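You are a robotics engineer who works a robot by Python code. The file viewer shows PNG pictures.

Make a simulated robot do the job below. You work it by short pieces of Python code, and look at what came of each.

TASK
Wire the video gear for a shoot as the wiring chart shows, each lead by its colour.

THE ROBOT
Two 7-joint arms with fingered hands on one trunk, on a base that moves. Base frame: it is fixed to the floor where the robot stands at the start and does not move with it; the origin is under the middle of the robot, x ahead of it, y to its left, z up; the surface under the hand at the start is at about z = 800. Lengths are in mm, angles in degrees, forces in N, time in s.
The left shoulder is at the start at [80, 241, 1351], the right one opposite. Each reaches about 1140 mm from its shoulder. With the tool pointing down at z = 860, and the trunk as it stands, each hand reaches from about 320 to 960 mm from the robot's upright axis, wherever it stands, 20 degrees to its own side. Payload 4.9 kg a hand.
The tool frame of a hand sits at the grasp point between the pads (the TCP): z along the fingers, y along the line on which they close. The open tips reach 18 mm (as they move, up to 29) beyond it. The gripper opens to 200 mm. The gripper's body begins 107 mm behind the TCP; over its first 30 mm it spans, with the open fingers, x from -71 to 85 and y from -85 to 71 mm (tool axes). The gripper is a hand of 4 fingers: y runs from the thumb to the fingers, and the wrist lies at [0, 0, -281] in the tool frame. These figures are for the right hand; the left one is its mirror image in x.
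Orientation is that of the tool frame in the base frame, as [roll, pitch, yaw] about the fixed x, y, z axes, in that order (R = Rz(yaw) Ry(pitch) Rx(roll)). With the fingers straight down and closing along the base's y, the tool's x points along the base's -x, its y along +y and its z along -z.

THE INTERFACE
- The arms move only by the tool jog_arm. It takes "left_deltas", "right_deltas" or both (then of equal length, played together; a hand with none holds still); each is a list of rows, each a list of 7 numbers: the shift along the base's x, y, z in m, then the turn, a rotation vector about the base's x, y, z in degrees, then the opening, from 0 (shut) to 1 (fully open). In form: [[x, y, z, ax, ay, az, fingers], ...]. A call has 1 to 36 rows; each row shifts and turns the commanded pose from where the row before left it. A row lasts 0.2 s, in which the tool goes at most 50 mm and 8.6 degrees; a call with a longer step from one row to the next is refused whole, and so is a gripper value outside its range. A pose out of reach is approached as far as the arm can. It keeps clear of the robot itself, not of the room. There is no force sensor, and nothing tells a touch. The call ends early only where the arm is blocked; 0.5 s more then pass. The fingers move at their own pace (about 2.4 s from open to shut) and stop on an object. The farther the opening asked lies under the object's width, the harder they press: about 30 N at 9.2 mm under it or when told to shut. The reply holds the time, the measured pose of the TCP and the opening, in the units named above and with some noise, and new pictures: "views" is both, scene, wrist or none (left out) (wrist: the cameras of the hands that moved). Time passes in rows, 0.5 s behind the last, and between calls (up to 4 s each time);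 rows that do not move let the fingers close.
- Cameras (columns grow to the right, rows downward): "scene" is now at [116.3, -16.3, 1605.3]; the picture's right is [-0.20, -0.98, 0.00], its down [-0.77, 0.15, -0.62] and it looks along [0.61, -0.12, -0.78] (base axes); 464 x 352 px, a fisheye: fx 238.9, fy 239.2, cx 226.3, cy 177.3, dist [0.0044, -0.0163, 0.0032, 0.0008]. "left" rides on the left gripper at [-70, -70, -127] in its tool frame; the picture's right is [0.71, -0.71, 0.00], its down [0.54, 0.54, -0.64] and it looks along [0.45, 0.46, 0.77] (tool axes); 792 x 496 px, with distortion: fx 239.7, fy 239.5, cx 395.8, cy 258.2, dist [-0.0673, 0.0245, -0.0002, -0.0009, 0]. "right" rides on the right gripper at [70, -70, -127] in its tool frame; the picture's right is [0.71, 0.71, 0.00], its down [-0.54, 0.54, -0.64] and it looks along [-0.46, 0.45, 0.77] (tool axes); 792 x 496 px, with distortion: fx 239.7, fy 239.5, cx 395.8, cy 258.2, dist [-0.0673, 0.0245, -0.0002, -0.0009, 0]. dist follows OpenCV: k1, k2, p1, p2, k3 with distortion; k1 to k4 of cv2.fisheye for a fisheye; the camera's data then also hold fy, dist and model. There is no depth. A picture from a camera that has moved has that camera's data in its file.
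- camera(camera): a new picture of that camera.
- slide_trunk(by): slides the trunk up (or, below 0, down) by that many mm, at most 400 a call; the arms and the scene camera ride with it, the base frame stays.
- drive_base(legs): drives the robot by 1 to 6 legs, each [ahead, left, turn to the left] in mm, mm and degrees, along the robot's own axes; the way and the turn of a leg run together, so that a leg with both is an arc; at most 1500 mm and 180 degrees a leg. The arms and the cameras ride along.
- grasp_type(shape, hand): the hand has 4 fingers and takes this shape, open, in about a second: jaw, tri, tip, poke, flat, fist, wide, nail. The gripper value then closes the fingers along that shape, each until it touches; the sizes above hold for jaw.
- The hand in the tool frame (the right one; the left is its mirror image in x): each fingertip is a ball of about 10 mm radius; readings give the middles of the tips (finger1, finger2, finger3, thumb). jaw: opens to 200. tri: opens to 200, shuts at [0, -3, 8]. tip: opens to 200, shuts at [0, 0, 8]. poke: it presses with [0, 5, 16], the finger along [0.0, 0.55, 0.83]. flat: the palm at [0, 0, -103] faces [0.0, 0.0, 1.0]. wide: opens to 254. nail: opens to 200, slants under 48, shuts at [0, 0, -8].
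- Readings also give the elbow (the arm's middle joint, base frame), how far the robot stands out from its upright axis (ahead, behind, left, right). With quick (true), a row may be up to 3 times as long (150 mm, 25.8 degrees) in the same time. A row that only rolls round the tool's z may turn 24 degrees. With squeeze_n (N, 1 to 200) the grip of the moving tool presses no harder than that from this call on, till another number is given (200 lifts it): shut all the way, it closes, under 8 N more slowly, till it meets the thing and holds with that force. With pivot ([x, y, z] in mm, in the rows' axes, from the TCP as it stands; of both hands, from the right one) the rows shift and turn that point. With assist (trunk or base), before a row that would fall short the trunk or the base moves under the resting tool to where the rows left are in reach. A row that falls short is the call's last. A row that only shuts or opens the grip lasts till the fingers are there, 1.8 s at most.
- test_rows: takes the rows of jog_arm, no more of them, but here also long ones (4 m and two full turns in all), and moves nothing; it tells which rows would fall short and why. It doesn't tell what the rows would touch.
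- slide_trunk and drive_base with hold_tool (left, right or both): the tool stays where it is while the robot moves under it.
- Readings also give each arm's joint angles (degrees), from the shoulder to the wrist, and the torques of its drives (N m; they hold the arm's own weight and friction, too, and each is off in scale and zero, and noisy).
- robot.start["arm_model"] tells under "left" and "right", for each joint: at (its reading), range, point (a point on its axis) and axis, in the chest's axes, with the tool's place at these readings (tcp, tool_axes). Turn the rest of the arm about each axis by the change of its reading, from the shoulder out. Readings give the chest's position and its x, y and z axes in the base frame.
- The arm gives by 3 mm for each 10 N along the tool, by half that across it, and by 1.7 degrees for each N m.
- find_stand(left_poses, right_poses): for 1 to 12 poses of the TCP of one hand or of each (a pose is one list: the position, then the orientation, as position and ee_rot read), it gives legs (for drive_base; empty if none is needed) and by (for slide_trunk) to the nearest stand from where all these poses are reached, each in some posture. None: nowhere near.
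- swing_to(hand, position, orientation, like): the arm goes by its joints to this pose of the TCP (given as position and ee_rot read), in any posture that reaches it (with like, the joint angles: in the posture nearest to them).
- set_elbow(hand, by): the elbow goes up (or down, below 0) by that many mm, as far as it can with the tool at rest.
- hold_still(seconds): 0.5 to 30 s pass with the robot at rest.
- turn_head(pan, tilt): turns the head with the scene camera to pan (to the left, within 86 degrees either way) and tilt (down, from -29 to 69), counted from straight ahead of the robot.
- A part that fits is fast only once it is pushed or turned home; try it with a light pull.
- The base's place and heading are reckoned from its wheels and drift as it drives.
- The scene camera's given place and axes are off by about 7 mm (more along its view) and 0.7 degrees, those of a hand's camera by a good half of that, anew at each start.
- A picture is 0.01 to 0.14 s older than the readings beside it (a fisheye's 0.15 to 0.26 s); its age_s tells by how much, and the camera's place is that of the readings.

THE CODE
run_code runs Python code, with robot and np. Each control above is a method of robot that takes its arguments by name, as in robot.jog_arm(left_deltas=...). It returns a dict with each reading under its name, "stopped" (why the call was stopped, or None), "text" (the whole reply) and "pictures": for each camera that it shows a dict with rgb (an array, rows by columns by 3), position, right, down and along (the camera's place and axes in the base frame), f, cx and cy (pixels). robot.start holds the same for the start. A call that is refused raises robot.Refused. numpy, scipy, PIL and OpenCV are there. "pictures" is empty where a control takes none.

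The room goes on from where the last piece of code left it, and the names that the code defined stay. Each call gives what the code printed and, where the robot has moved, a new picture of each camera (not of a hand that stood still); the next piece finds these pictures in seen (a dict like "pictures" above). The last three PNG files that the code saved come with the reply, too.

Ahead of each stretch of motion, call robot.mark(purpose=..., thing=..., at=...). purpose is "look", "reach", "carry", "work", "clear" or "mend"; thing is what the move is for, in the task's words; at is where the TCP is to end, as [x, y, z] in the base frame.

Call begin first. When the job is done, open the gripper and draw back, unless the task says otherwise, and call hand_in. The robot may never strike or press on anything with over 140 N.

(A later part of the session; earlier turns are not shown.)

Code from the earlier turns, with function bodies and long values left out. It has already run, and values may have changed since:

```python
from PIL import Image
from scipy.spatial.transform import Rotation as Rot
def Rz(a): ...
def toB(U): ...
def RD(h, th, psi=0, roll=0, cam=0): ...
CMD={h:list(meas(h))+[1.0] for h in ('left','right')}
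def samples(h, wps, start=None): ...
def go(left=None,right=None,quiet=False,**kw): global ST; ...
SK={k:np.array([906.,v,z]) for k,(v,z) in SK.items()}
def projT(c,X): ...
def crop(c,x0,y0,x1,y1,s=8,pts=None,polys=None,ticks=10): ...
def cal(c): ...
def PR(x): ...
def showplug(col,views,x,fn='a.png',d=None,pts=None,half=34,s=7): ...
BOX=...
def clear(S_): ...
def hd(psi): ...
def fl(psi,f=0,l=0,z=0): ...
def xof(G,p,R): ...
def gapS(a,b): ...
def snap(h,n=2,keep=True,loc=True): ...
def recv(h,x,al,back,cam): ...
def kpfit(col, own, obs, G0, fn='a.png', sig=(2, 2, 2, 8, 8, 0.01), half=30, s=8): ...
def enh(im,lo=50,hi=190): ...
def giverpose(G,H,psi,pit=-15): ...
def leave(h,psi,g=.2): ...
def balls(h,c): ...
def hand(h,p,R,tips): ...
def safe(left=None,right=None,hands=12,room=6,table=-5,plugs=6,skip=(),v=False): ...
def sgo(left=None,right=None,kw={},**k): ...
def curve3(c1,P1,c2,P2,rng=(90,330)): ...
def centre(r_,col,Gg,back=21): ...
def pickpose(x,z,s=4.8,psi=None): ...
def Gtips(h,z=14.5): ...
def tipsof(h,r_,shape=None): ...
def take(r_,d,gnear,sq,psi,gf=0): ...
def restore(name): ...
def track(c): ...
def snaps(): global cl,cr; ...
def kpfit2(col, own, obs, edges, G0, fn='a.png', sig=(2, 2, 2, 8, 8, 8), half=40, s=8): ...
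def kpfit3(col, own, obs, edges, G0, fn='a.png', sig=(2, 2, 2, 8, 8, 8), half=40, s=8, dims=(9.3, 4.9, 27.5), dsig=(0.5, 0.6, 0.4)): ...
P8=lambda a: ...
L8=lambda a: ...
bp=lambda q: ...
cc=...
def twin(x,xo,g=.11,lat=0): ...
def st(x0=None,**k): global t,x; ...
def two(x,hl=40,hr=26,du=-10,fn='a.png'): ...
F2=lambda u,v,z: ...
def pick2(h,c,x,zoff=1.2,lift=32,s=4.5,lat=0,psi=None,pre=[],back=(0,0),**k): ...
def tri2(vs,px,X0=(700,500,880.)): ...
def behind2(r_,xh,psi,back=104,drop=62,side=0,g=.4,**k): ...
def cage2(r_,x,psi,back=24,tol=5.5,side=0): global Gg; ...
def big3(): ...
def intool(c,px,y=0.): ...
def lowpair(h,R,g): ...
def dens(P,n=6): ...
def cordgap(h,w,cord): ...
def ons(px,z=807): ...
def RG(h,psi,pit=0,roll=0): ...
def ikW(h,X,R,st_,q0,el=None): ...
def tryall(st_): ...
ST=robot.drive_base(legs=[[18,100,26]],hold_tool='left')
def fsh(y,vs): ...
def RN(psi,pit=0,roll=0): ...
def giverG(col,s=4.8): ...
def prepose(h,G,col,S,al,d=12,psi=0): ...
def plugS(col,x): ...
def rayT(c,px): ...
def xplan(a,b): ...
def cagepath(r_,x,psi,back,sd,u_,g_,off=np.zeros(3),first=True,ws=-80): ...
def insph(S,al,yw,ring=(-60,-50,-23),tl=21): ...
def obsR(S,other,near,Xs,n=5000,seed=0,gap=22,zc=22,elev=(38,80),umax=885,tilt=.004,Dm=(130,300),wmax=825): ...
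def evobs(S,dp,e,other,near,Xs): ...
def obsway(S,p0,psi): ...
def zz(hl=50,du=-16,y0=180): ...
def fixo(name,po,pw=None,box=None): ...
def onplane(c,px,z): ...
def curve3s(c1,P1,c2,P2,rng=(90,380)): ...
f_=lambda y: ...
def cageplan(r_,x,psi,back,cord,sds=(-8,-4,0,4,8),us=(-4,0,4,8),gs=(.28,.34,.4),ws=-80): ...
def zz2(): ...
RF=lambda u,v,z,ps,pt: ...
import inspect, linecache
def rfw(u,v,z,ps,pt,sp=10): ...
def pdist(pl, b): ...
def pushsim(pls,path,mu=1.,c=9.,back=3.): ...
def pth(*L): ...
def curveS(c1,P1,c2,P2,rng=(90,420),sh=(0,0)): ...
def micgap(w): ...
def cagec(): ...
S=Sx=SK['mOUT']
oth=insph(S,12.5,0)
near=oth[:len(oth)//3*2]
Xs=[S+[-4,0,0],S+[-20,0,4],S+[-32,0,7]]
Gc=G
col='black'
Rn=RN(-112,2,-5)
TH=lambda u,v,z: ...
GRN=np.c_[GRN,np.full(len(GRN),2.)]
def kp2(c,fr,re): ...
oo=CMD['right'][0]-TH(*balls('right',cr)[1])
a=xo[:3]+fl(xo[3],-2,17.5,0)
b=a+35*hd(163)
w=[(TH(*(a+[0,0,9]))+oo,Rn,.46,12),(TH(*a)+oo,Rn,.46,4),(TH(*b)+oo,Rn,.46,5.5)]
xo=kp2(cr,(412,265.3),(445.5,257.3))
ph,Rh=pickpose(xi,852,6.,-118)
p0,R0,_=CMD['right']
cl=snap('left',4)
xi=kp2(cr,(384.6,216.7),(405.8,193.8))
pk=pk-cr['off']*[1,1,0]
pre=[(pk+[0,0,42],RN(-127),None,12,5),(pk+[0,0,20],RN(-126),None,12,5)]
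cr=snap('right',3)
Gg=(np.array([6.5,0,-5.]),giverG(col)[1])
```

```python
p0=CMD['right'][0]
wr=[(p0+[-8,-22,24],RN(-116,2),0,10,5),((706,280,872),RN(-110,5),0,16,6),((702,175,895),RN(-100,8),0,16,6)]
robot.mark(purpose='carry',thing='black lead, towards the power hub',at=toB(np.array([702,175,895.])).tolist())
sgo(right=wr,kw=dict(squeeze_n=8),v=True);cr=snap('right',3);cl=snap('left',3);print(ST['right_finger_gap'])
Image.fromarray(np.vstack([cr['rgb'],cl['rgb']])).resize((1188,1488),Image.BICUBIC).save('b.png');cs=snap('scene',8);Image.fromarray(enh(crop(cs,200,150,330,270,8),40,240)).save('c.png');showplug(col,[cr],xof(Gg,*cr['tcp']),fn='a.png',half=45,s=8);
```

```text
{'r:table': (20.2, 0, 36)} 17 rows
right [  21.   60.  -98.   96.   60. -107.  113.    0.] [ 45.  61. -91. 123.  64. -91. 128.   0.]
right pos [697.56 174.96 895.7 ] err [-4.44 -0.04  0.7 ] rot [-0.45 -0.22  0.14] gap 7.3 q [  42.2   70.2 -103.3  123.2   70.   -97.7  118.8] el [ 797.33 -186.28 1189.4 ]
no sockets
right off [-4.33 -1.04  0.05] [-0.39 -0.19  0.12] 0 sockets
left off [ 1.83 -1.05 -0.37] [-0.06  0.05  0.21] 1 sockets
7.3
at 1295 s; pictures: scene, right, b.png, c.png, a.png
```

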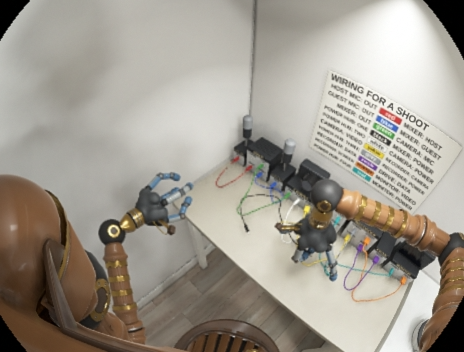

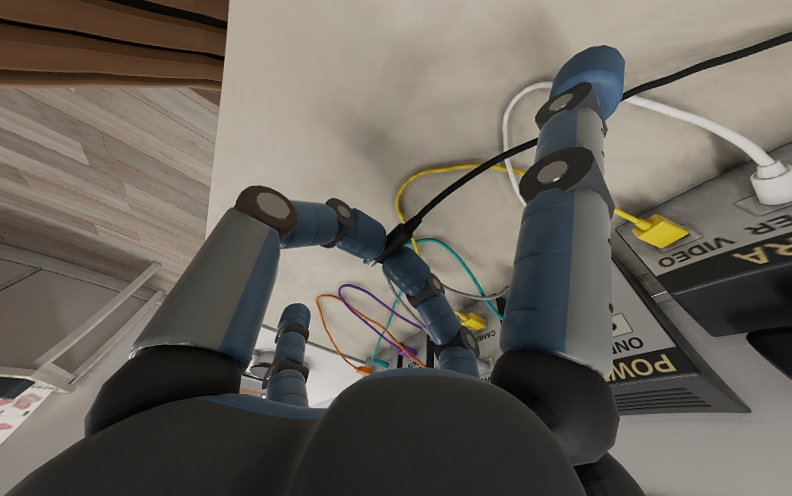

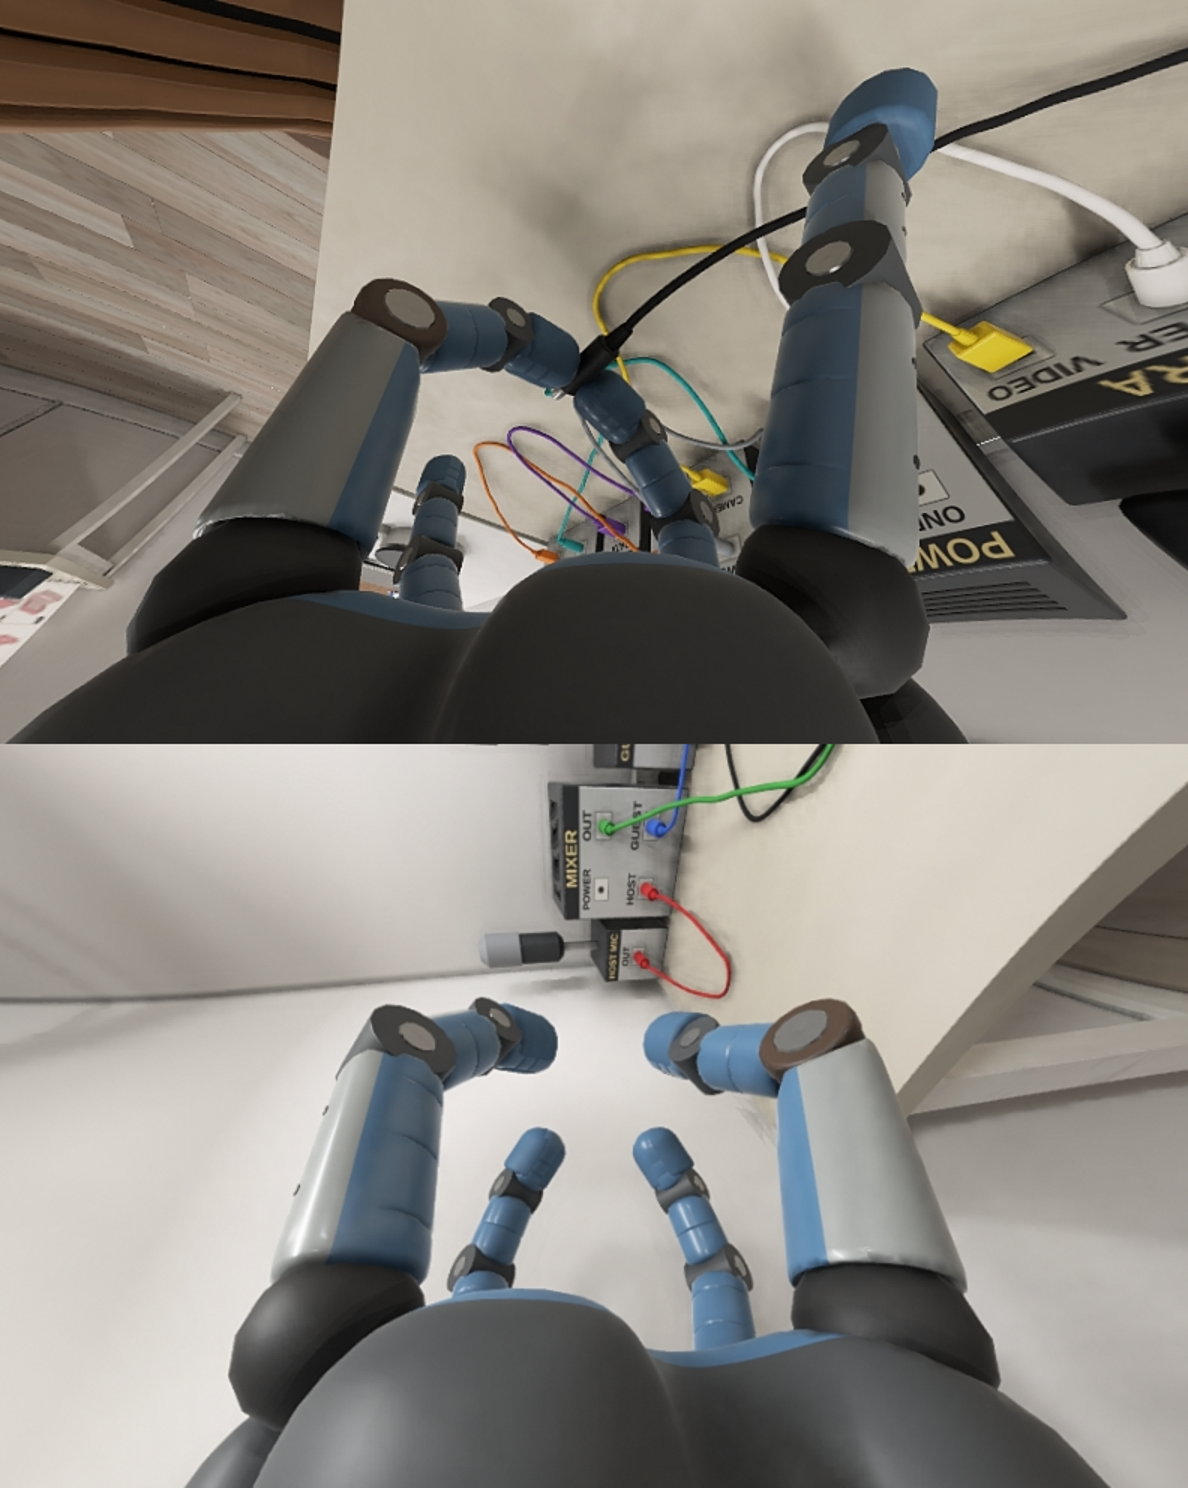

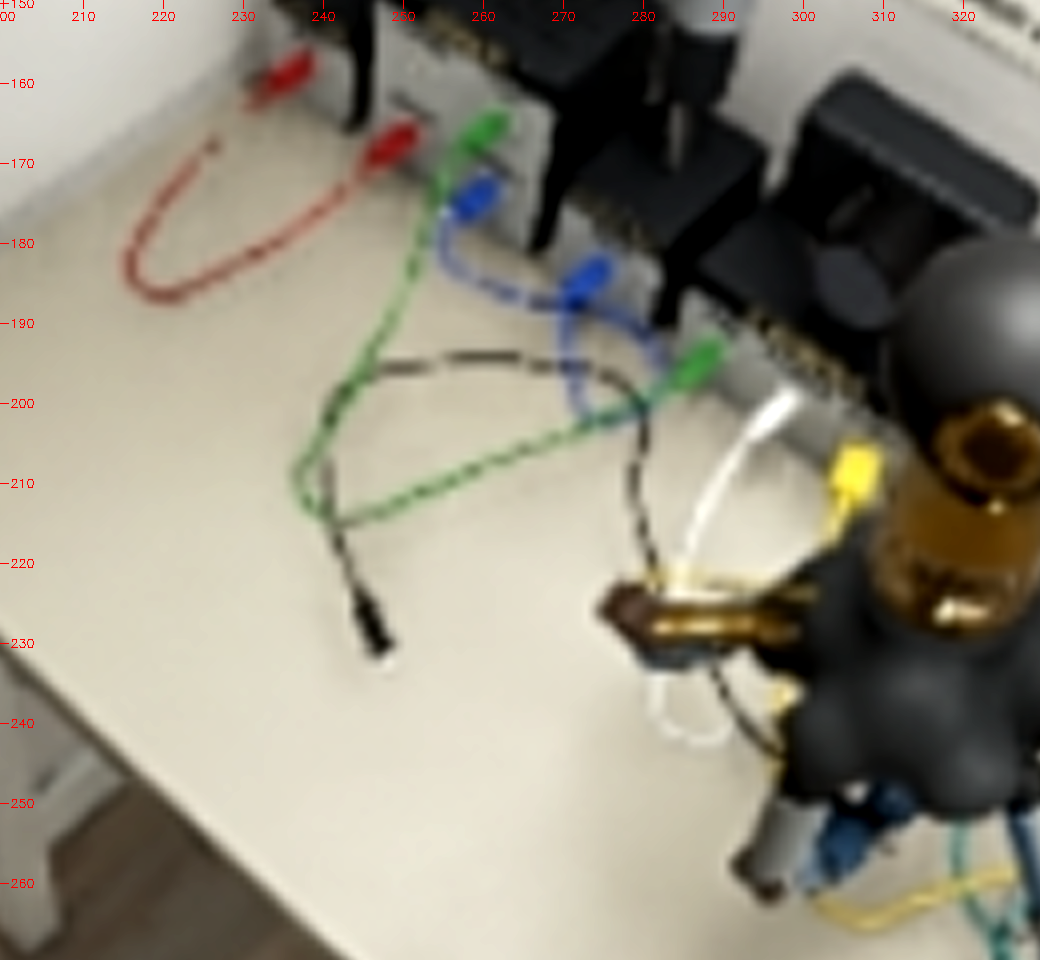

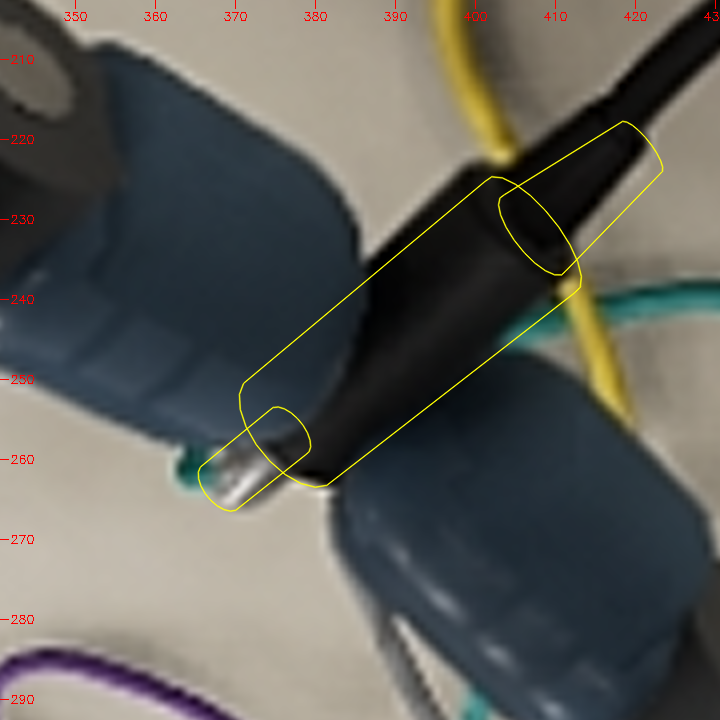

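```python
obs=[(cr,(-27.7,0,0),(405,229.7),.6),(cr,(-38.5,0,0),(418.5,217.8),.6),(cr,(0,0,0),(377.5,258),1.),(cr,(8.8,0,0),(368.5,264.5),1.)]
x,Gg=kpfit(col,cr,obs,Gg,sig=(3,1.,1.,8,3,.01),half=40,s=8,fn='a.png')
H=np.array([768,262,1003.]);psi=8;pg,Rg=giverpose(Gg,H,psi);print(pg,Rot.from_matrix(Rg@RN(0).T).as_euler('ZYX',degrees=True))
pr,Rr=recv('left',np.r_[H,psi,-15,0],15,20.5,90);pw=pr-108*Rr[:,2]+fl(psi,-10,-45,-58);Rw=RD('left',76,psi,0,90)
wg=[((712,190,945),RN(-88,5),0,14,6),((735,220,990),RN(-50),0,14,8),((760,248,1012),RN(-14,-8),0,14,8),(pg,Rg,0,10,8)]
wl=[(None,None,None)]*8+[((565,450,960),RD('left',76,7,0,90),.34,30,6),((585,290,945),Rw,.38,30,6),(pw,Rw,.4,20,6)]
safe(right=wg,left=wl,hands=7,v=True)
```

```text
res [ 0.32  0.06 -0.29  0.09 -0.18 -0.35  0.12  0.1 ] plug [698.24 181.31 899.13 -96.39  10.74   0.26] 
 in hand: centre [ 6.67 -0.68 -5.11] axis [-99.73   6.06  -4.18] pin end [-15.92   0.69  -6.06] | pin at [695.76 159.2  903.35]
[772.79 262.9  996.12] [ 4.33 17.33 -1.61]
{'r:hub': (21.8, 25, 36), 'b:hands': (20.4, 25, 23, 0)} 26 rows
left [-63. -45.  -2. 133. -60. -65. -15.   0.] [ 34. -23.  25. 143.  69. -22. 104.   0.]
right [  34.   68. -101.  100.   70. -105.   -2.    0.] [ 43.  70. -81. 124.  87. -98. 114.   0.]
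at 1295 s; pictures: scene, a.png
```

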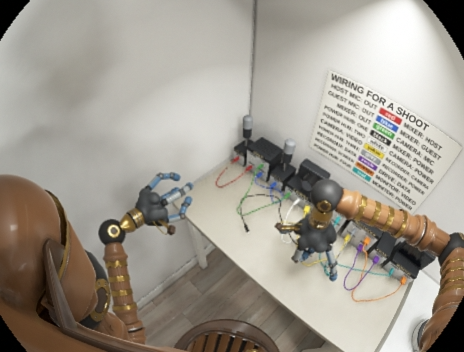

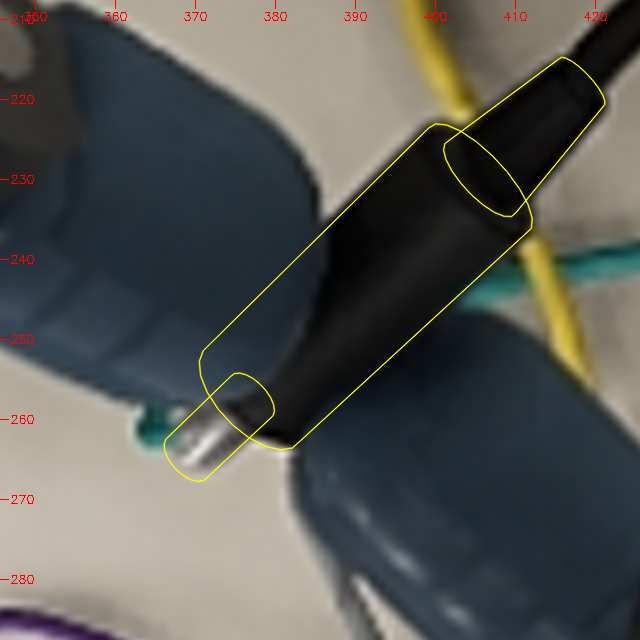

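```python
wg[-1]=(pg,RN(4.3,-15.5),0,10,8)
wl=[(None,None,None)]*9+[((605,480,955),RD('left',76,7,0,90),.34,30,6),((618,310,940),Rw,.38,30,6),(pw,Rw,.4,20,6)]
robot.mark(purpose='carry',thing='black plug, to the other hand',at=toB(pg).tolist())
sgo(right=wg,left=wl,hands=7,kw=dict(squeeze_n=8),v=True);C=snaps();xh=xof(Gg,*cr['tcp']);print(xh,ST['right_finger_gap'])
showplug(col,[cr,cl],xh,'a.png',half=40,s=8)
Image.fromarray(enh(crop(cal(cr),300,60,600,360,4),10,200)).save('b.png')
Image.fromarray(enh(crop(cal(cl),260,120,700,440,3),10,230)).save('c.png')
```

```text
{'b:hands': (16.5, 26, 23, 0)} 27 rows
left [-59. -39.  -5. 133. -60. -63. -12.   0.] [ 32. -23.  25. 140.  69. -26. 101.   0.]
right [  35.   68. -101.  103.   70. -104.   -2.    0.] [ 43.  70. -81. 124.  86. -98. 114.   0.]
left pos [646.17 200.84 946.6 ] err [ 3.05  1.84 -0.12] rot [-0.04 -0.11  0.08] gap 79.1 q [-15.6 -32.3 -31.9 132.8 -55.9 -35.3  84. ] el [-23.58 274.44 953.5 ]
right pos [770.68 264.06 997.2 ] err [-2.1   1.15  1.08] rot [ 0.4  -0.17 -0.01] gap 7.0 q [ 35.9  78.6 -90.5 104.2  94.  -92.1  -0.4] el [ 824.99 -147.   1260.7 ]
left off [ 2.96  1.68 -1.98] [-0.1  -0.03  0.03] 1 sockets
no sockets
right off [-2.2   1.25  0.04] [ 0.39 -0.19  0.01] 0 sockets
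[ 765.56  263.04 1002.84    7.97  -12.83    1.84] 7.0
at 1305 s; pictures: scene, right, left, a.png, b.png, c.png
```

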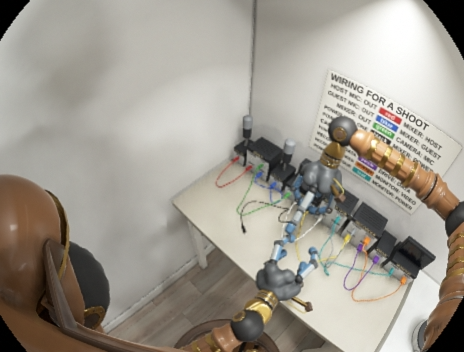

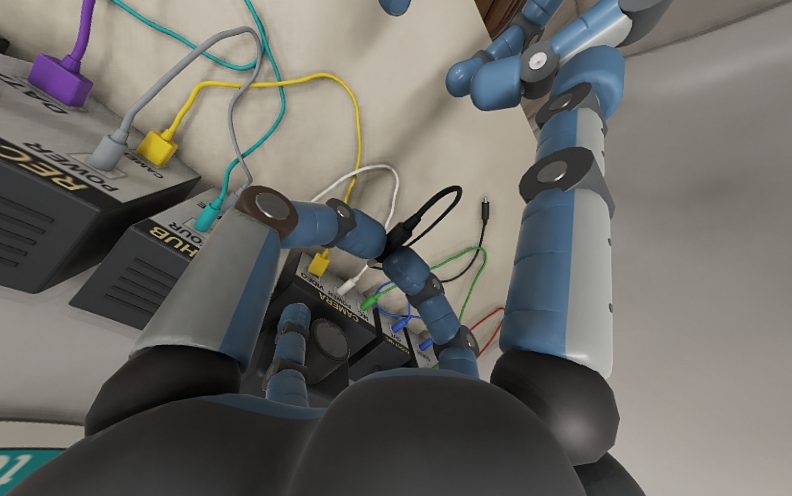

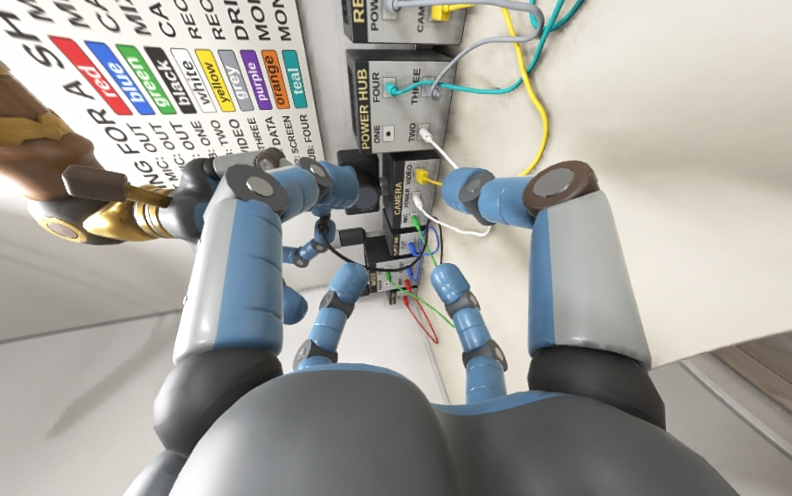

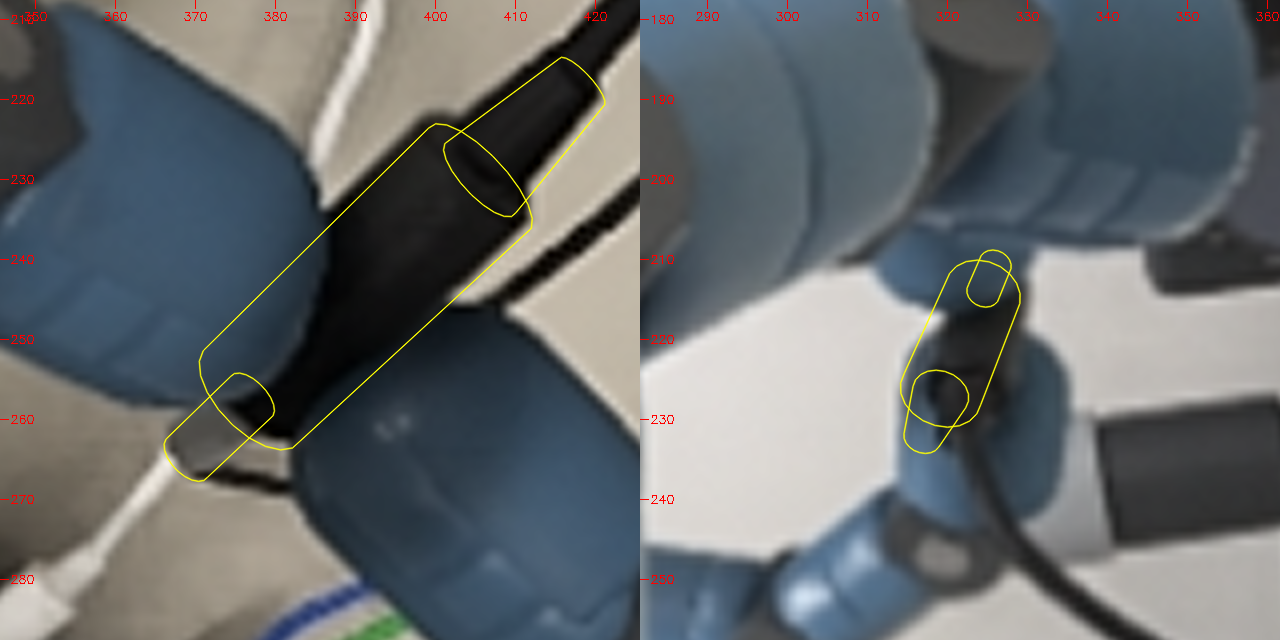

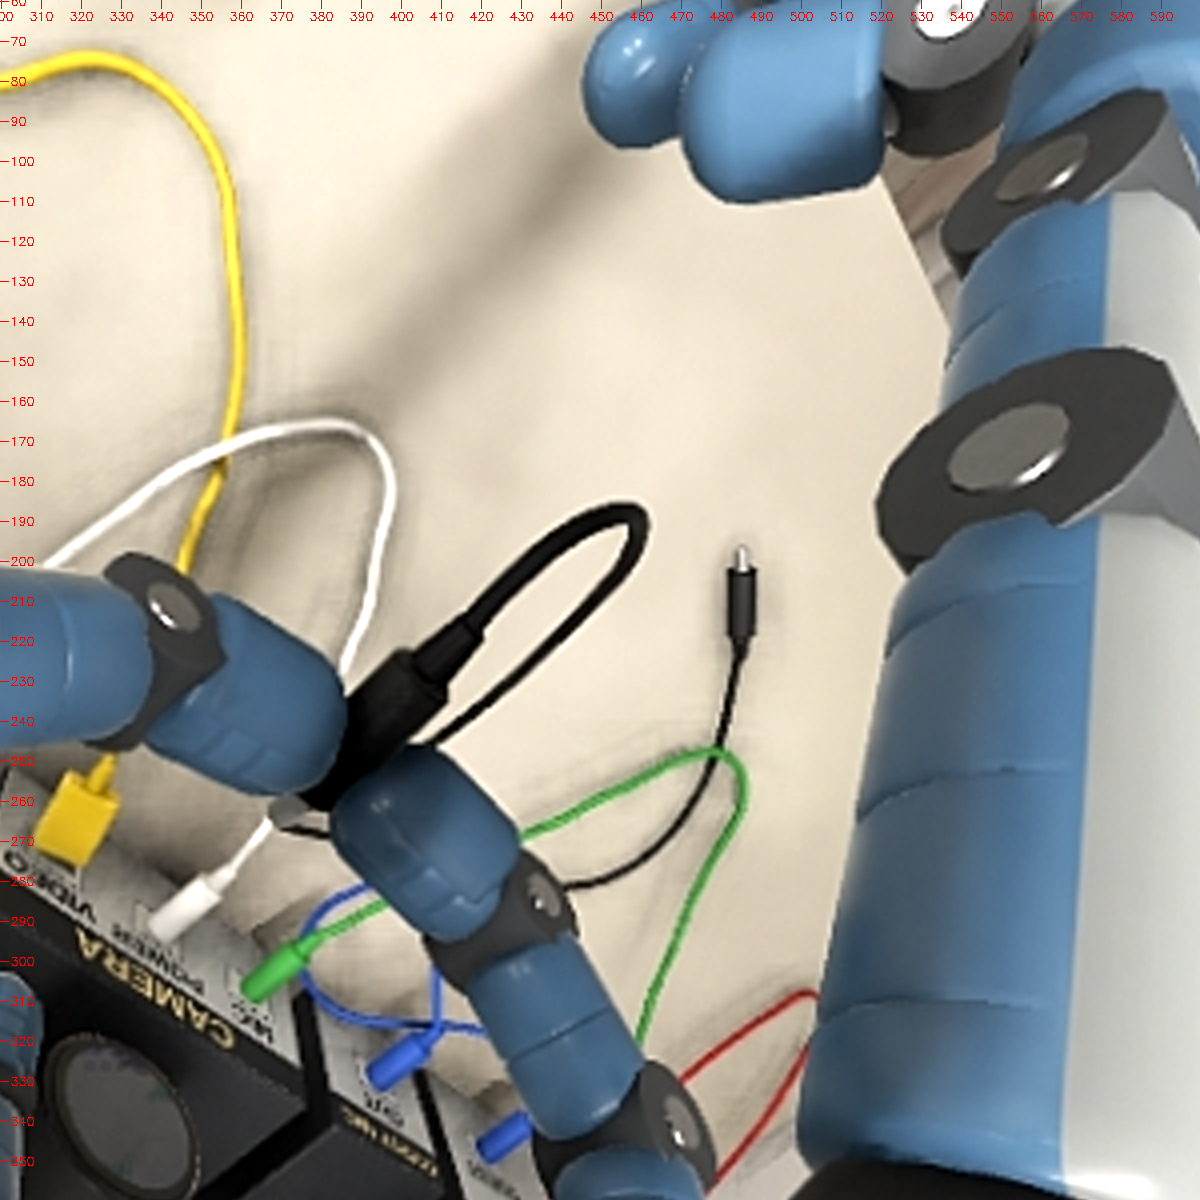

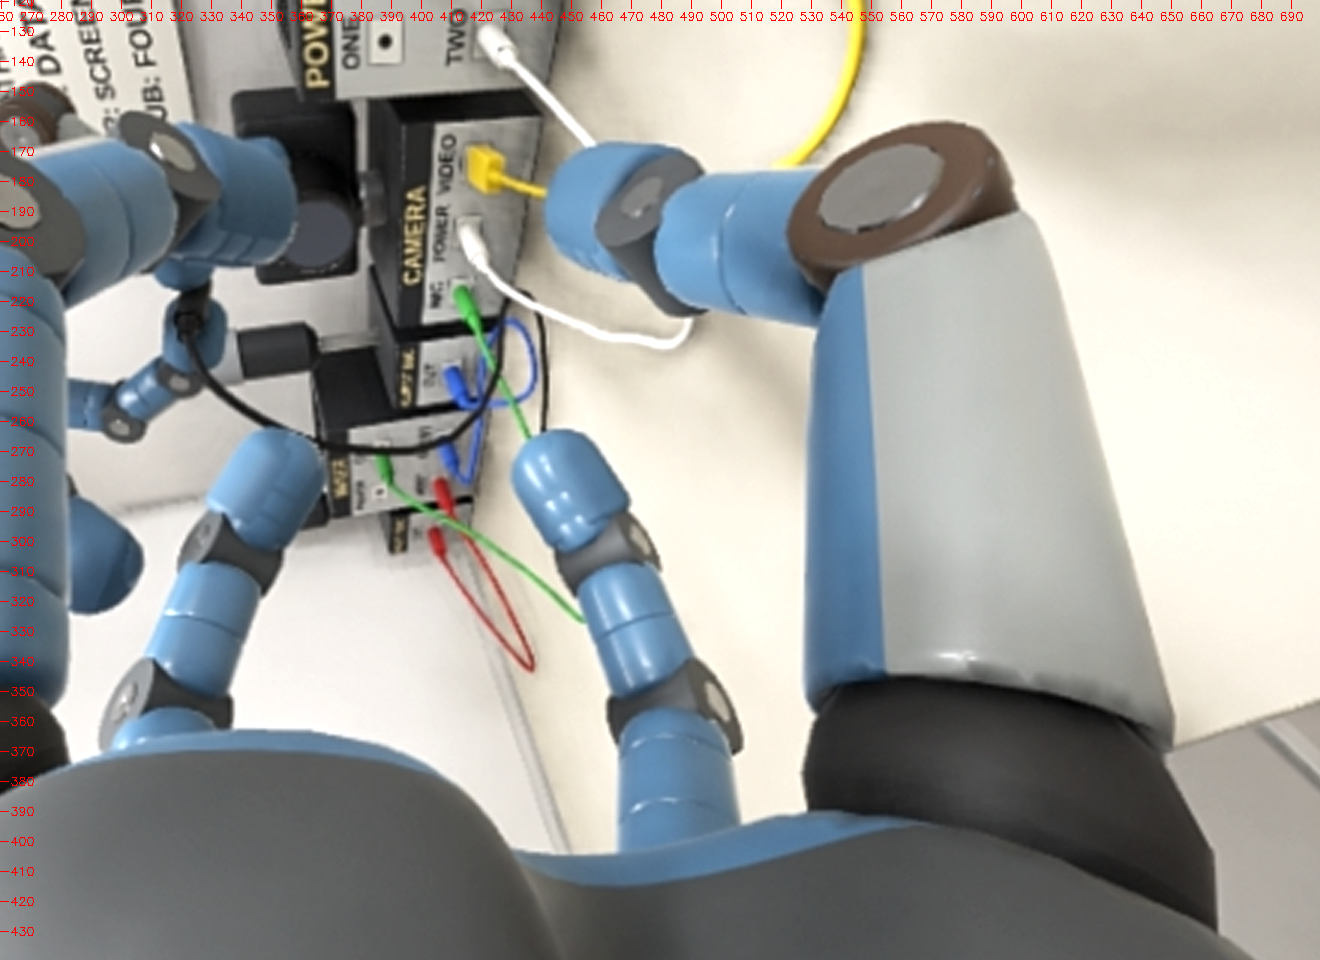

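```python
PRr=[(424,210),(433,201),(443,193),(453,188),(460,189),(459,199),(448,212),(436,223),(423,233),(411,242)]
PLl=[(321.5,230),(323,236),(327,243),(340,255),(360,265),(385,269.5),(405,268),(418,258),(425,243),(428,222)]
Y=curve3(cr,PRr,cl,PLl,rng=(100,330));print(np.c_[(Y[:,:3]-xh[:3])@Rz(psi),Y[:,3]].round(1))
obs=[(cr,(-27.7,0,0),(405.5,228.7),.6),(cr,(-38.5,0,0),(418,217.2),.6),(cr,(0,0,0),(378,257.5),1.),(cr,(8.8,0,0),(369,264.5),1.),(cl,(-38.5,0,0),(321.5,229.5),.8),(cl,(-27.7,0,0),(323.3,224.5),.8)]
x,Gg=kpfit(col,cr,obs,Gg,sig=(3,1.5,2.5,8,12,.01),half=40,s=8,fn='b.png');print((balls('right',cr)[[1,3]]-x[:3])@PR(x))
```

```text
[[ -29.5    2.4   -0.6    0.1]
 [ -37.1    4.3   -3.2    0.1]
 [ -49.8   47.1  -88.2    0.1]
 [ -52.6   17.5  -20.4    0.1]
 [ -57.    28.9  -33.2    1.7]
 [ -51.3   34.1  -33.3    1.8]
 [ -39.1   56.9  -72.7    0.2]
 [ -27.8   17.4   -5.2    0.2]
 [  -2.    77.5 -120.2    0. ]
 [  18.3   80.1 -133.2    0. ]]
res [-0.28  0.09 -0.59 -0.23 -0.27 -0.22  0.07  0.16 -0.23  1.22 -0.3   1.03] plug [765.9  264.11 999.91   8.1   -9.87   1.84] 
 in hand: centre [ 5.5   0.33 -2.39] axis [-99.36   6.39  -9.32] pin end [-17.01   1.78  -4.5 ] | pin at [787.99 267.25 996.03]
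[[  6.64  11.63   4.82]
 [  5.21 -12.6    6.46]]
at 1305 s; pictures: b.png
```

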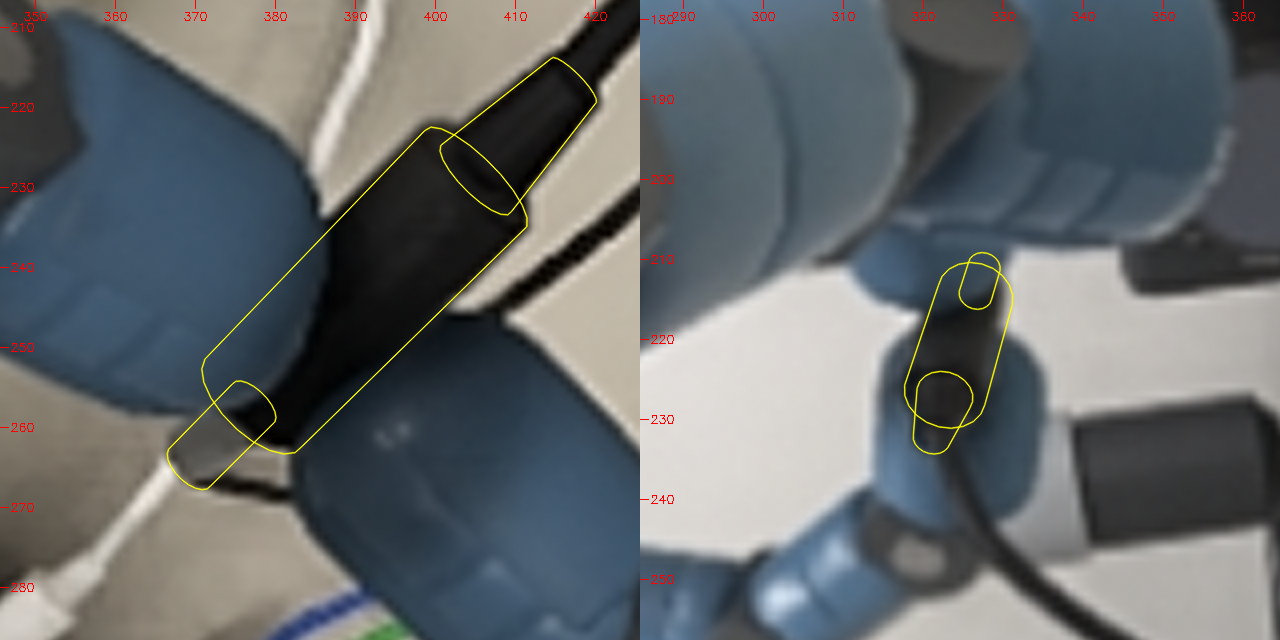

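```python
Lc=np.array([[-29.5,2.4,-.6],[-37,4.3,-3.2],[-46,10,-10],[-52.6,17.5,-20.4],[-56,29,-35],[-50,43,-53],[-39,57,-73],[-22,68,-97],[-2,77.5,-120],[18,80,-133]])
Xc=xh[:3]+Lc@Rz(psi).T;print(np.c_[projT(cal(cr),Xc),projT(cal(cl),Xc)].round())
CORD=dens(np.r_[[x[:3]-25*PR(x)[:,0]],Xc])
for sds,us in (((10,16,22,28),(0,6,12,18)),((-8,-14,-20),(-12,-6,0))):
    b_=cageplan('left',x,psi,25,CORD,sds=sds,us=us,gs=(.28,.34,.4,.46),ws=-45);w=cagepath('left',x,psi,25,*b_,ws=-45);print(b_,cordgap('left',w,CORD))
    try: safe(left=w,hands=-3)
    except RuntimeError as e: print(e)
```

```text
[[424. 210. 323. 236.]
 [433. 201. 326. 241.]
 [445. 193. 334. 250.]
 [453. 188. 346. 258.]
 [458. 190. 361. 266.]
 [455. 200. 377. 269.]
 [448. 212. 392. 269.]
 [435. 223. 407. 264.]
 [423. 233. 418. 257.]
 [411. 242. 422. 249.]]
[(8, -7, -28, 22, 6, 0.46), (8, -7, -28, 22, 6, 0.4), (8, -7, -28, 22, 6, 0.34), (8, -7, -28, 22, 6, 0.28), (7, -7, -28, 28, 0, 0.46), (7, -7, -28, 28, 0, 0.4), (7, -7, -28, 28, 0, 0.34), (7, -7, -28, 28, 0, 0.28)]
(22, 6, 0.46) [(52, 52, 18), (56, 56, 18), (55, 55, 18), (58, 58, 18), (57, 57, 0), (44, 44, 36), (30, 30, 36), (21, 21, 36), (12, 12, 36), (9, 9, 36), (8, 7, 37), (10, 6, 39), (8, 2, 41), (11, 0, 43), (14, -2, 44), (10, -3, 45), (12, -5, 45), (15, -7, 46)]
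{'b:hands': (2.9, 17, 72, 0)} 18 rows
[(3, -11, -32, -20, -12, 0.46), (3, -11, -32, -20, -12, 0.4), (3, -11, -32, -20, -12, 0.34), (3, -11, -32, -20, -12, 0.28), (0, -11, -26, -14, -12, 0.46), (0, -11, -26, -14, -12, 0.4), (0, -11, -26, -14, -12, 0.34), (0, -11, -26, -14, -12, 0.28)]
(-20, -12, 0.46) [(57, 57, 18), (51, 51, 18), (46, 46, 18), (40, 40, 18), (29, 29, 36), (14, 14, 36), (8, 8, 36), (4, 4, 37), (3, 0, 38), (5, -2, 40), (6, -5, 41), (8, -9, 43), (11, -11, 44), (8, -10, 45), (11, -9, 45), (15, -7, 46)]
{'b:hands': (1.1, 3, 22, 0)} 16 rows
at 1305 s; pictures: scene
```

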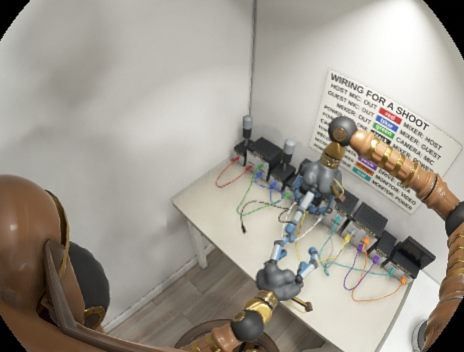

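```python
print(ST['right_fingertips'])
o_=-cl['off']*[.5,.9,.6]-Rz(psi)[:,0]*.5+[0,-1,0];w=cagepath('left',x,psi,24.7,22,6,.34,o_,ws=-45);w[0]=(w[0][0]+[3,0,-3],)+w[0][1:];cg=cordgap('left',w,CORD);print(cg)
assert min(c_[0] for c_ in cg)>=4
robot.mark(purpose='reach',thing='black plug, from the other hand',at=toB(w[-1][0]).tolist())
sgo(left=w,hands=-1,kw=dict(quiet=True));d=centre('left',col,Gg,24.7);print(d,ST['right_finger_gap'])
Image.fromarray(enh(crop(cal(cl),375,205,430,275,14,ticks=5),0,110)).save('b.png');Image.fromarray(enh(crop(cal(cr),350,185,465,280,9,ticks=5),0,150)).save('c.png')
```

```text
[[126.4, 0.3, 2.0], [0.1, 12.3, -7.9], [-115.8, 0.0, 5.8], [0.1, -12.0, -9.2]]
[(56, 56, 18), (56, 56, 18), (53, 53, 18), (53, 53, 18), (56, 56, 0), (41, 41, 36), (27, 27, 36), (18, 18, 36), (12, 12, 36), (8, 8, 36), (7, 6, 37), (8, 5, 39), (8, 1, 41), (10, 0, 41), (14, -2, 44), (12, -5, 44), (13, -7, 45), (13, -7, 46)]
{'b:hands': (4.0, 5, 3, 0)} 18 rows
left off [ 0.65  1.79 -1.45] [0.13 0.34 0.07] 1 sockets
no sockets
right off [-2.07  1.21 -0.01] [ 0.39 -0.19  0.01] 0 sockets
ring error [0.19 0.57 1.56] [[-22.6, -0.2, 6.8], [-0.3, 23.6, 6.4], [23.5, -0.3, 7.1], [1.2, -23.8, 7.2]]
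[1.47 0.75 0.26] 7.0
at 1310 s; pictures: scene, left, a.png, b.png, c.png
```

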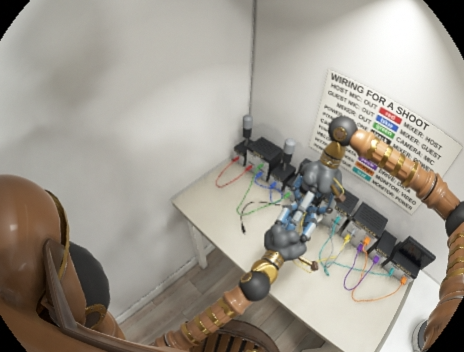

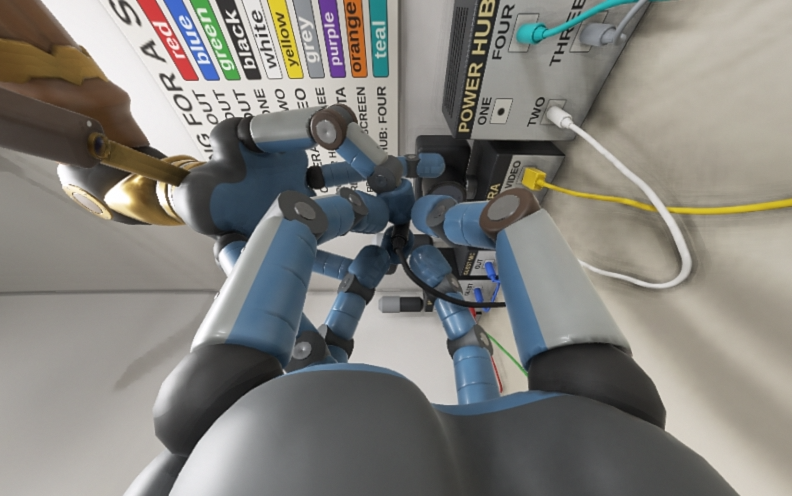

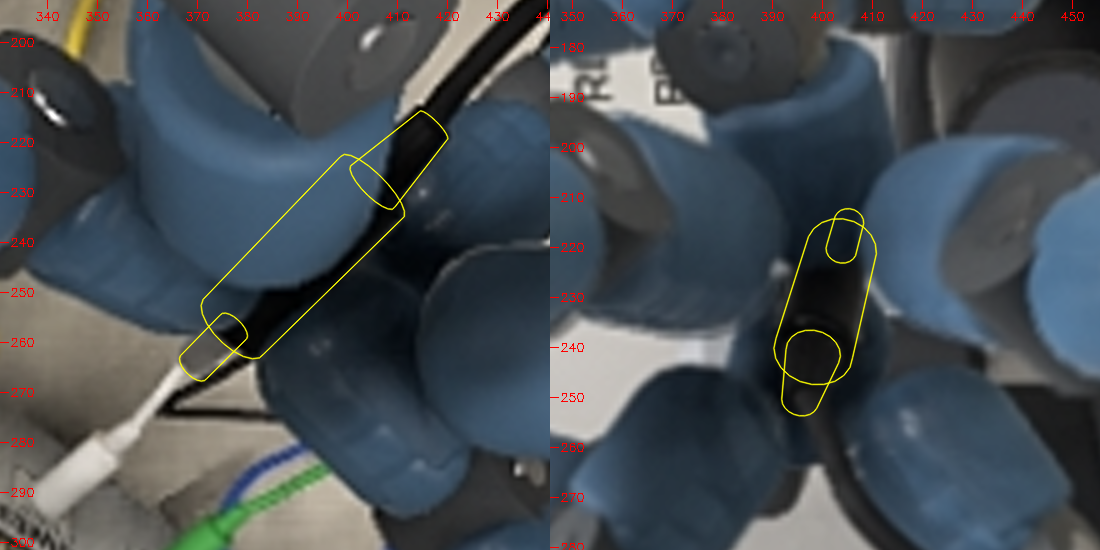

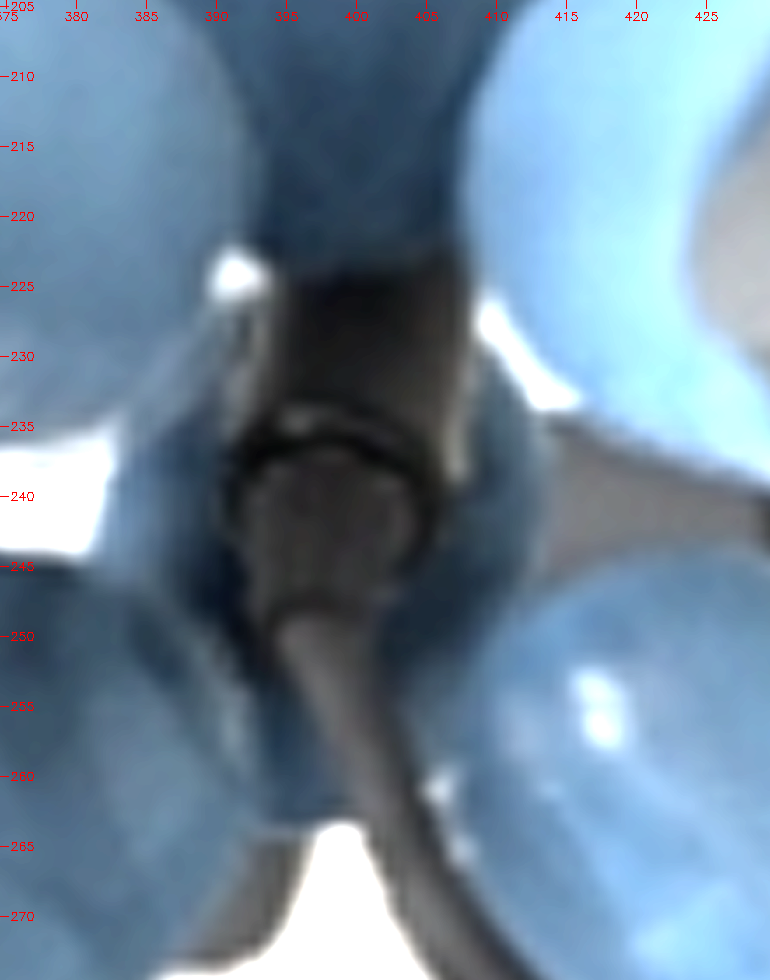

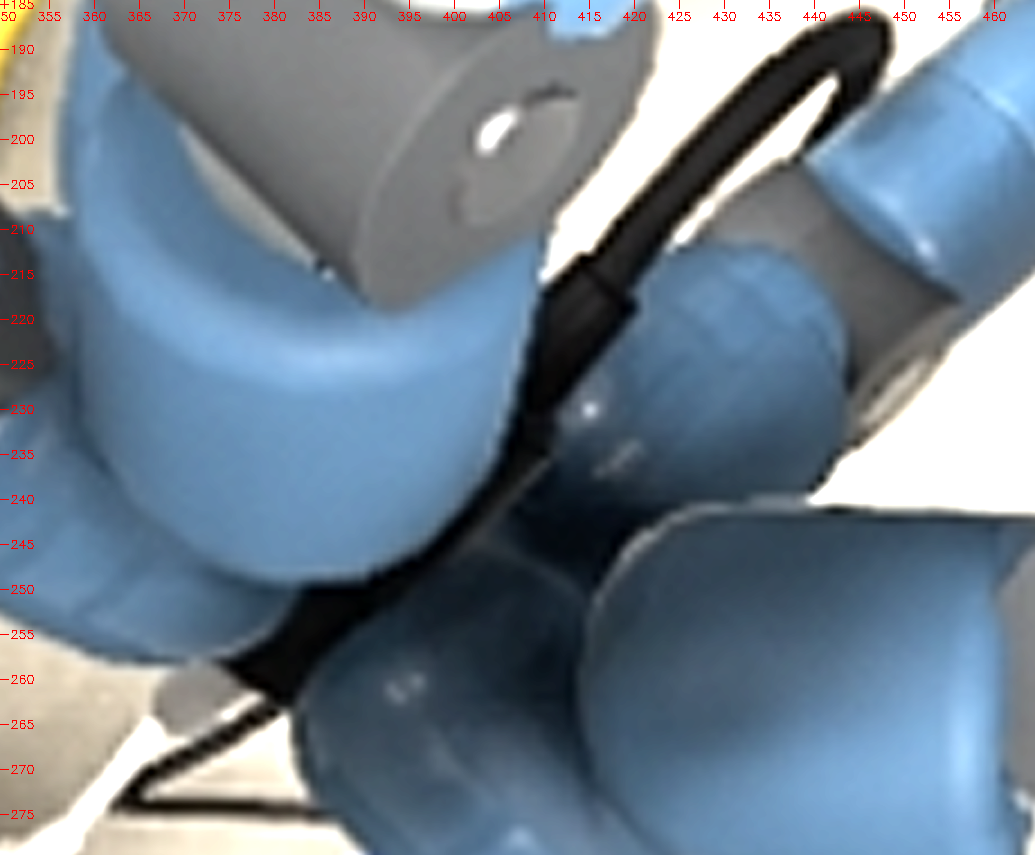

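```python
t=take('left',d+[-.5,-.3,0],.12,10,psi,0);rr_=np.hypot(t[:,0],t[:,1]);print(rr_)
assert min(rr_[0]+rr_[2],rr_[1]+rr_[3])<32
wl=leave('right',4.3);cc=[min((v_[0],k_) for k_,v_ in clear(hand('right',p_,R_,tipsof('right',10+100*g_))).items()) for p_,R_,g_ in samples('right',wl)];print(cc);assert min(cc)[0]>8
robot.mark(purpose='clear',thing=col+' plug, handed over',at=toB(wl[-1][0]).tolist())
go(right=wl,squeeze_n=200);t=np.array(ST['left_fingertips']);print('cage',t.tolist(),np.hypot(t[:,0],t[:,1]));Gc=Gtips('left',18.5)
cl=snap('left',6);cr=snap('right',4);showplug(col,[cr,cl],xof(Gc,*cl['tcp']),half=40,s=8)
Image.fromarray(np.hstack([enh(crop(cal(cl),380,200,420,265,14,ticks=5),0,150),enh(crop(cal(cr),380,160,445,225,14,ticks=5),0,170)])).save('b.png')
S=Sx=SK['ONE'];oth=insph(S,12.5,0);near=oth[:len(oth)//3*2];Xs=[S+[-4,0,0],S+[-20,0,4],S+[-32,0,7]]
for dp,e in (((-150,-82,131),(61,28,45)),): evobs(S,dp,e,oth,near,Xs)
```

```text
cage [[-13.9, 0.2, 10.0], [-0.6, 13.0, 9.2], [13.2, -0.9, 9.7], [-0.5, -14.4, 8.3]]
[13.9  13.01 13.23 14.41]
[(np.float64(11.43273401848369), 'cambody'), (np.float64(-0.7684580371337351), 'cambody'), (np.float64(24.59806577295346), 'cambody')]
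Traceback (most recent call last):
  File "code707", line 3, in <module>
    wl=leave('right',4.3);cc=[min((v_[0],k_) for k_,v_ in clear(hand('right',p_,R_,tipsof('right',10+100*g_))).items()) for p_,R_,g_ in samples('right',wl)];print(cc);assert min(cc)[0]>8
                                                                                                                                                                              ^^^^^^^^^^^^
AssertionError
at 1311 s; pictures: scene, left
```

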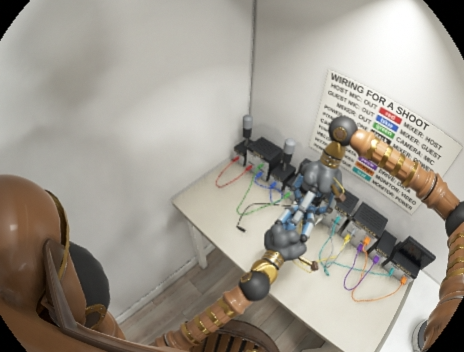

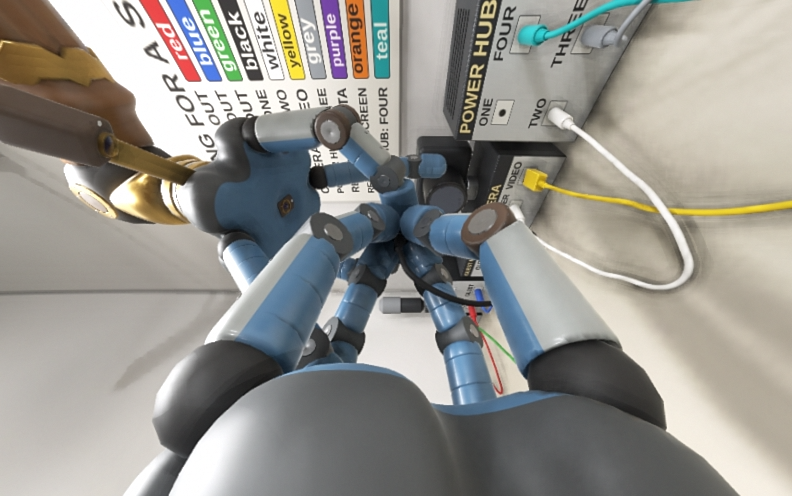

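```python
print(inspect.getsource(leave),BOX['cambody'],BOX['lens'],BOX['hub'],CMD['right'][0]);print([(w_[0]-CMD['right'][0]).round(1) if w_[0] is not None else None for w_ in wl])
p0,R0,_=CMD['right'];LS=hand('left',CMD['left'][0],CMD['left'][1],t)
def evl(w):
    o=[]
    for p_,R_,g_ in samples('right',w):
        A_=hand('right',p_,R_,tipsof('right',max(12.5,10+100*g_)));m_=min((v_[0],k_) for k_,v_ in clear(A_).items());o.append((int(m_[0]),m_[1],int(gapS(A_,LS)[0]),A_[36,:3].round().tolist()))
    return o
print(evl(wl))
for w in ([(p0+[3,0,1],R0,.1,12),(p0+[14,0,18],RN(3,-13),.14,12),(p0+[24,0,54],RN(2,-11),.18,20)],[(p0+[4,0,1],R0,.1,12),(p0+[18,0,16],RN(1,-14),.13,14),(p0+[28,-2,54],RN(0,-12),.18,20)]): print(evl(w))
```

```text
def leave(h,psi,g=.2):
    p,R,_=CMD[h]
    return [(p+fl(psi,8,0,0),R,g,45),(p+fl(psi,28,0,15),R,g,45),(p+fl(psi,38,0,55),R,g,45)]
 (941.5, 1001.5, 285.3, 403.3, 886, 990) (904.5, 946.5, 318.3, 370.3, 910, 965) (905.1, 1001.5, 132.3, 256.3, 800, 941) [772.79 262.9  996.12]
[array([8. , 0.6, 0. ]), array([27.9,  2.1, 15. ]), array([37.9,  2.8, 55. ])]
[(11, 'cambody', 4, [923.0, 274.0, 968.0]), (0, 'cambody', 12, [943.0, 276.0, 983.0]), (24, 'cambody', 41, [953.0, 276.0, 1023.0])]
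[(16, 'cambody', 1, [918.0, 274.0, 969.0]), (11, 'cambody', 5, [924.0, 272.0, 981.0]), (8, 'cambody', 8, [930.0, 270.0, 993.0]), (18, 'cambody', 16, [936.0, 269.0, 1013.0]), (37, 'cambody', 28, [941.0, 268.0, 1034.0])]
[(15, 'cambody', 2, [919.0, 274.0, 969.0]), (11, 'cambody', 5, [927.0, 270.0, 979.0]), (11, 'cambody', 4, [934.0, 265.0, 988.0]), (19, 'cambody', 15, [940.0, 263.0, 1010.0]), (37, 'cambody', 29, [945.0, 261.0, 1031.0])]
at 1311 s; pictures: none, as the robot has not moved
```

```python
wl=[(p0+[8,.5,0],R0,.2,45),(p0+[26,1,16],RN(-2,-14.5),.2,45),(p0+[35,1,55],RN(-2,-14),.2,45)];e_=evl(wl);print(e_);assert min(a_[0] for a_ in e_)>=8
robot.mark(purpose='clear',thing=col+' plug, handed over',at=toB(wl[-1][0]).tolist())
go(right=wl,squeeze_n=200);t=np.array(ST['left_fingertips']);print('cage',t.tolist(),np.hypot(t[:,0],t[:,1]));Gc=Gtips('left',18.5)
cl=snap('left',6);cr=snap('right',4);showplug(col,[cr,cl],xof(Gc,*cl['tcp']),half=40,s=8)
Image.fromarray(np.hstack([enh(crop(cal(cl),380,200,420,265,14,ticks=5),0,150),enh(crop(cal(cr),380,160,445,225,14,ticks=5),0,170)])).save('b.png')
S=Sx=SK['ONE'];oth=insph(S,12.5,0);near=oth[:len(oth)//3*2];Xs=[S+[-4,0,0],S+[-20,0,4],S+[-32,0,7]]
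for dp,e in (((-150,-82,131),(61,28,45)),): evobs(S,dp,e,oth,near,Xs)
```

```text
[(11, 'cambody', 4, [923.0, 274.0, 968.0]), (16, 'cambody', 0, [942.0, 259.0, 987.0]), (35, 'cambody', 32, [951.0, 259.0, 1027.0])]
right pos [ 805.26  263.54 1052.  ] err [-2.53 -0.36  0.88] rot [ 0.48 -0.32  0.08] gap 39.6 q [ 36.4  82.6 -86.1 102.2  97.2 -94.2   3.5] el [ 828.87 -150.97 1292.2 ]
cage [[-12.2, -0.3, 8.9], [0.3, 12.6, 9.1], [11.9, -1.1, 9.1], [-0.5, -14.4, 8.3]] [12.2  12.6  11.95 14.41]
left off [ 0.07  1.46 -1.61] [0.1  0.35 0.08] 1 sockets
no sockets
right off [-3.06 -0.05  0.27] [ 0.41 -0.31  0.12] 0 sockets
(-150, -82, 131) (61, 28, 45) px [108.  75.] mm [2.7 1.6 1.7] cam [ -74. -223.  137.] free 21 4 gap 32 (70, 'back') [ 74.  49. -81. 116. 102. -90. -97.] 0.0
at 1313 s; pictures: scene, right, a.png, b.png
```

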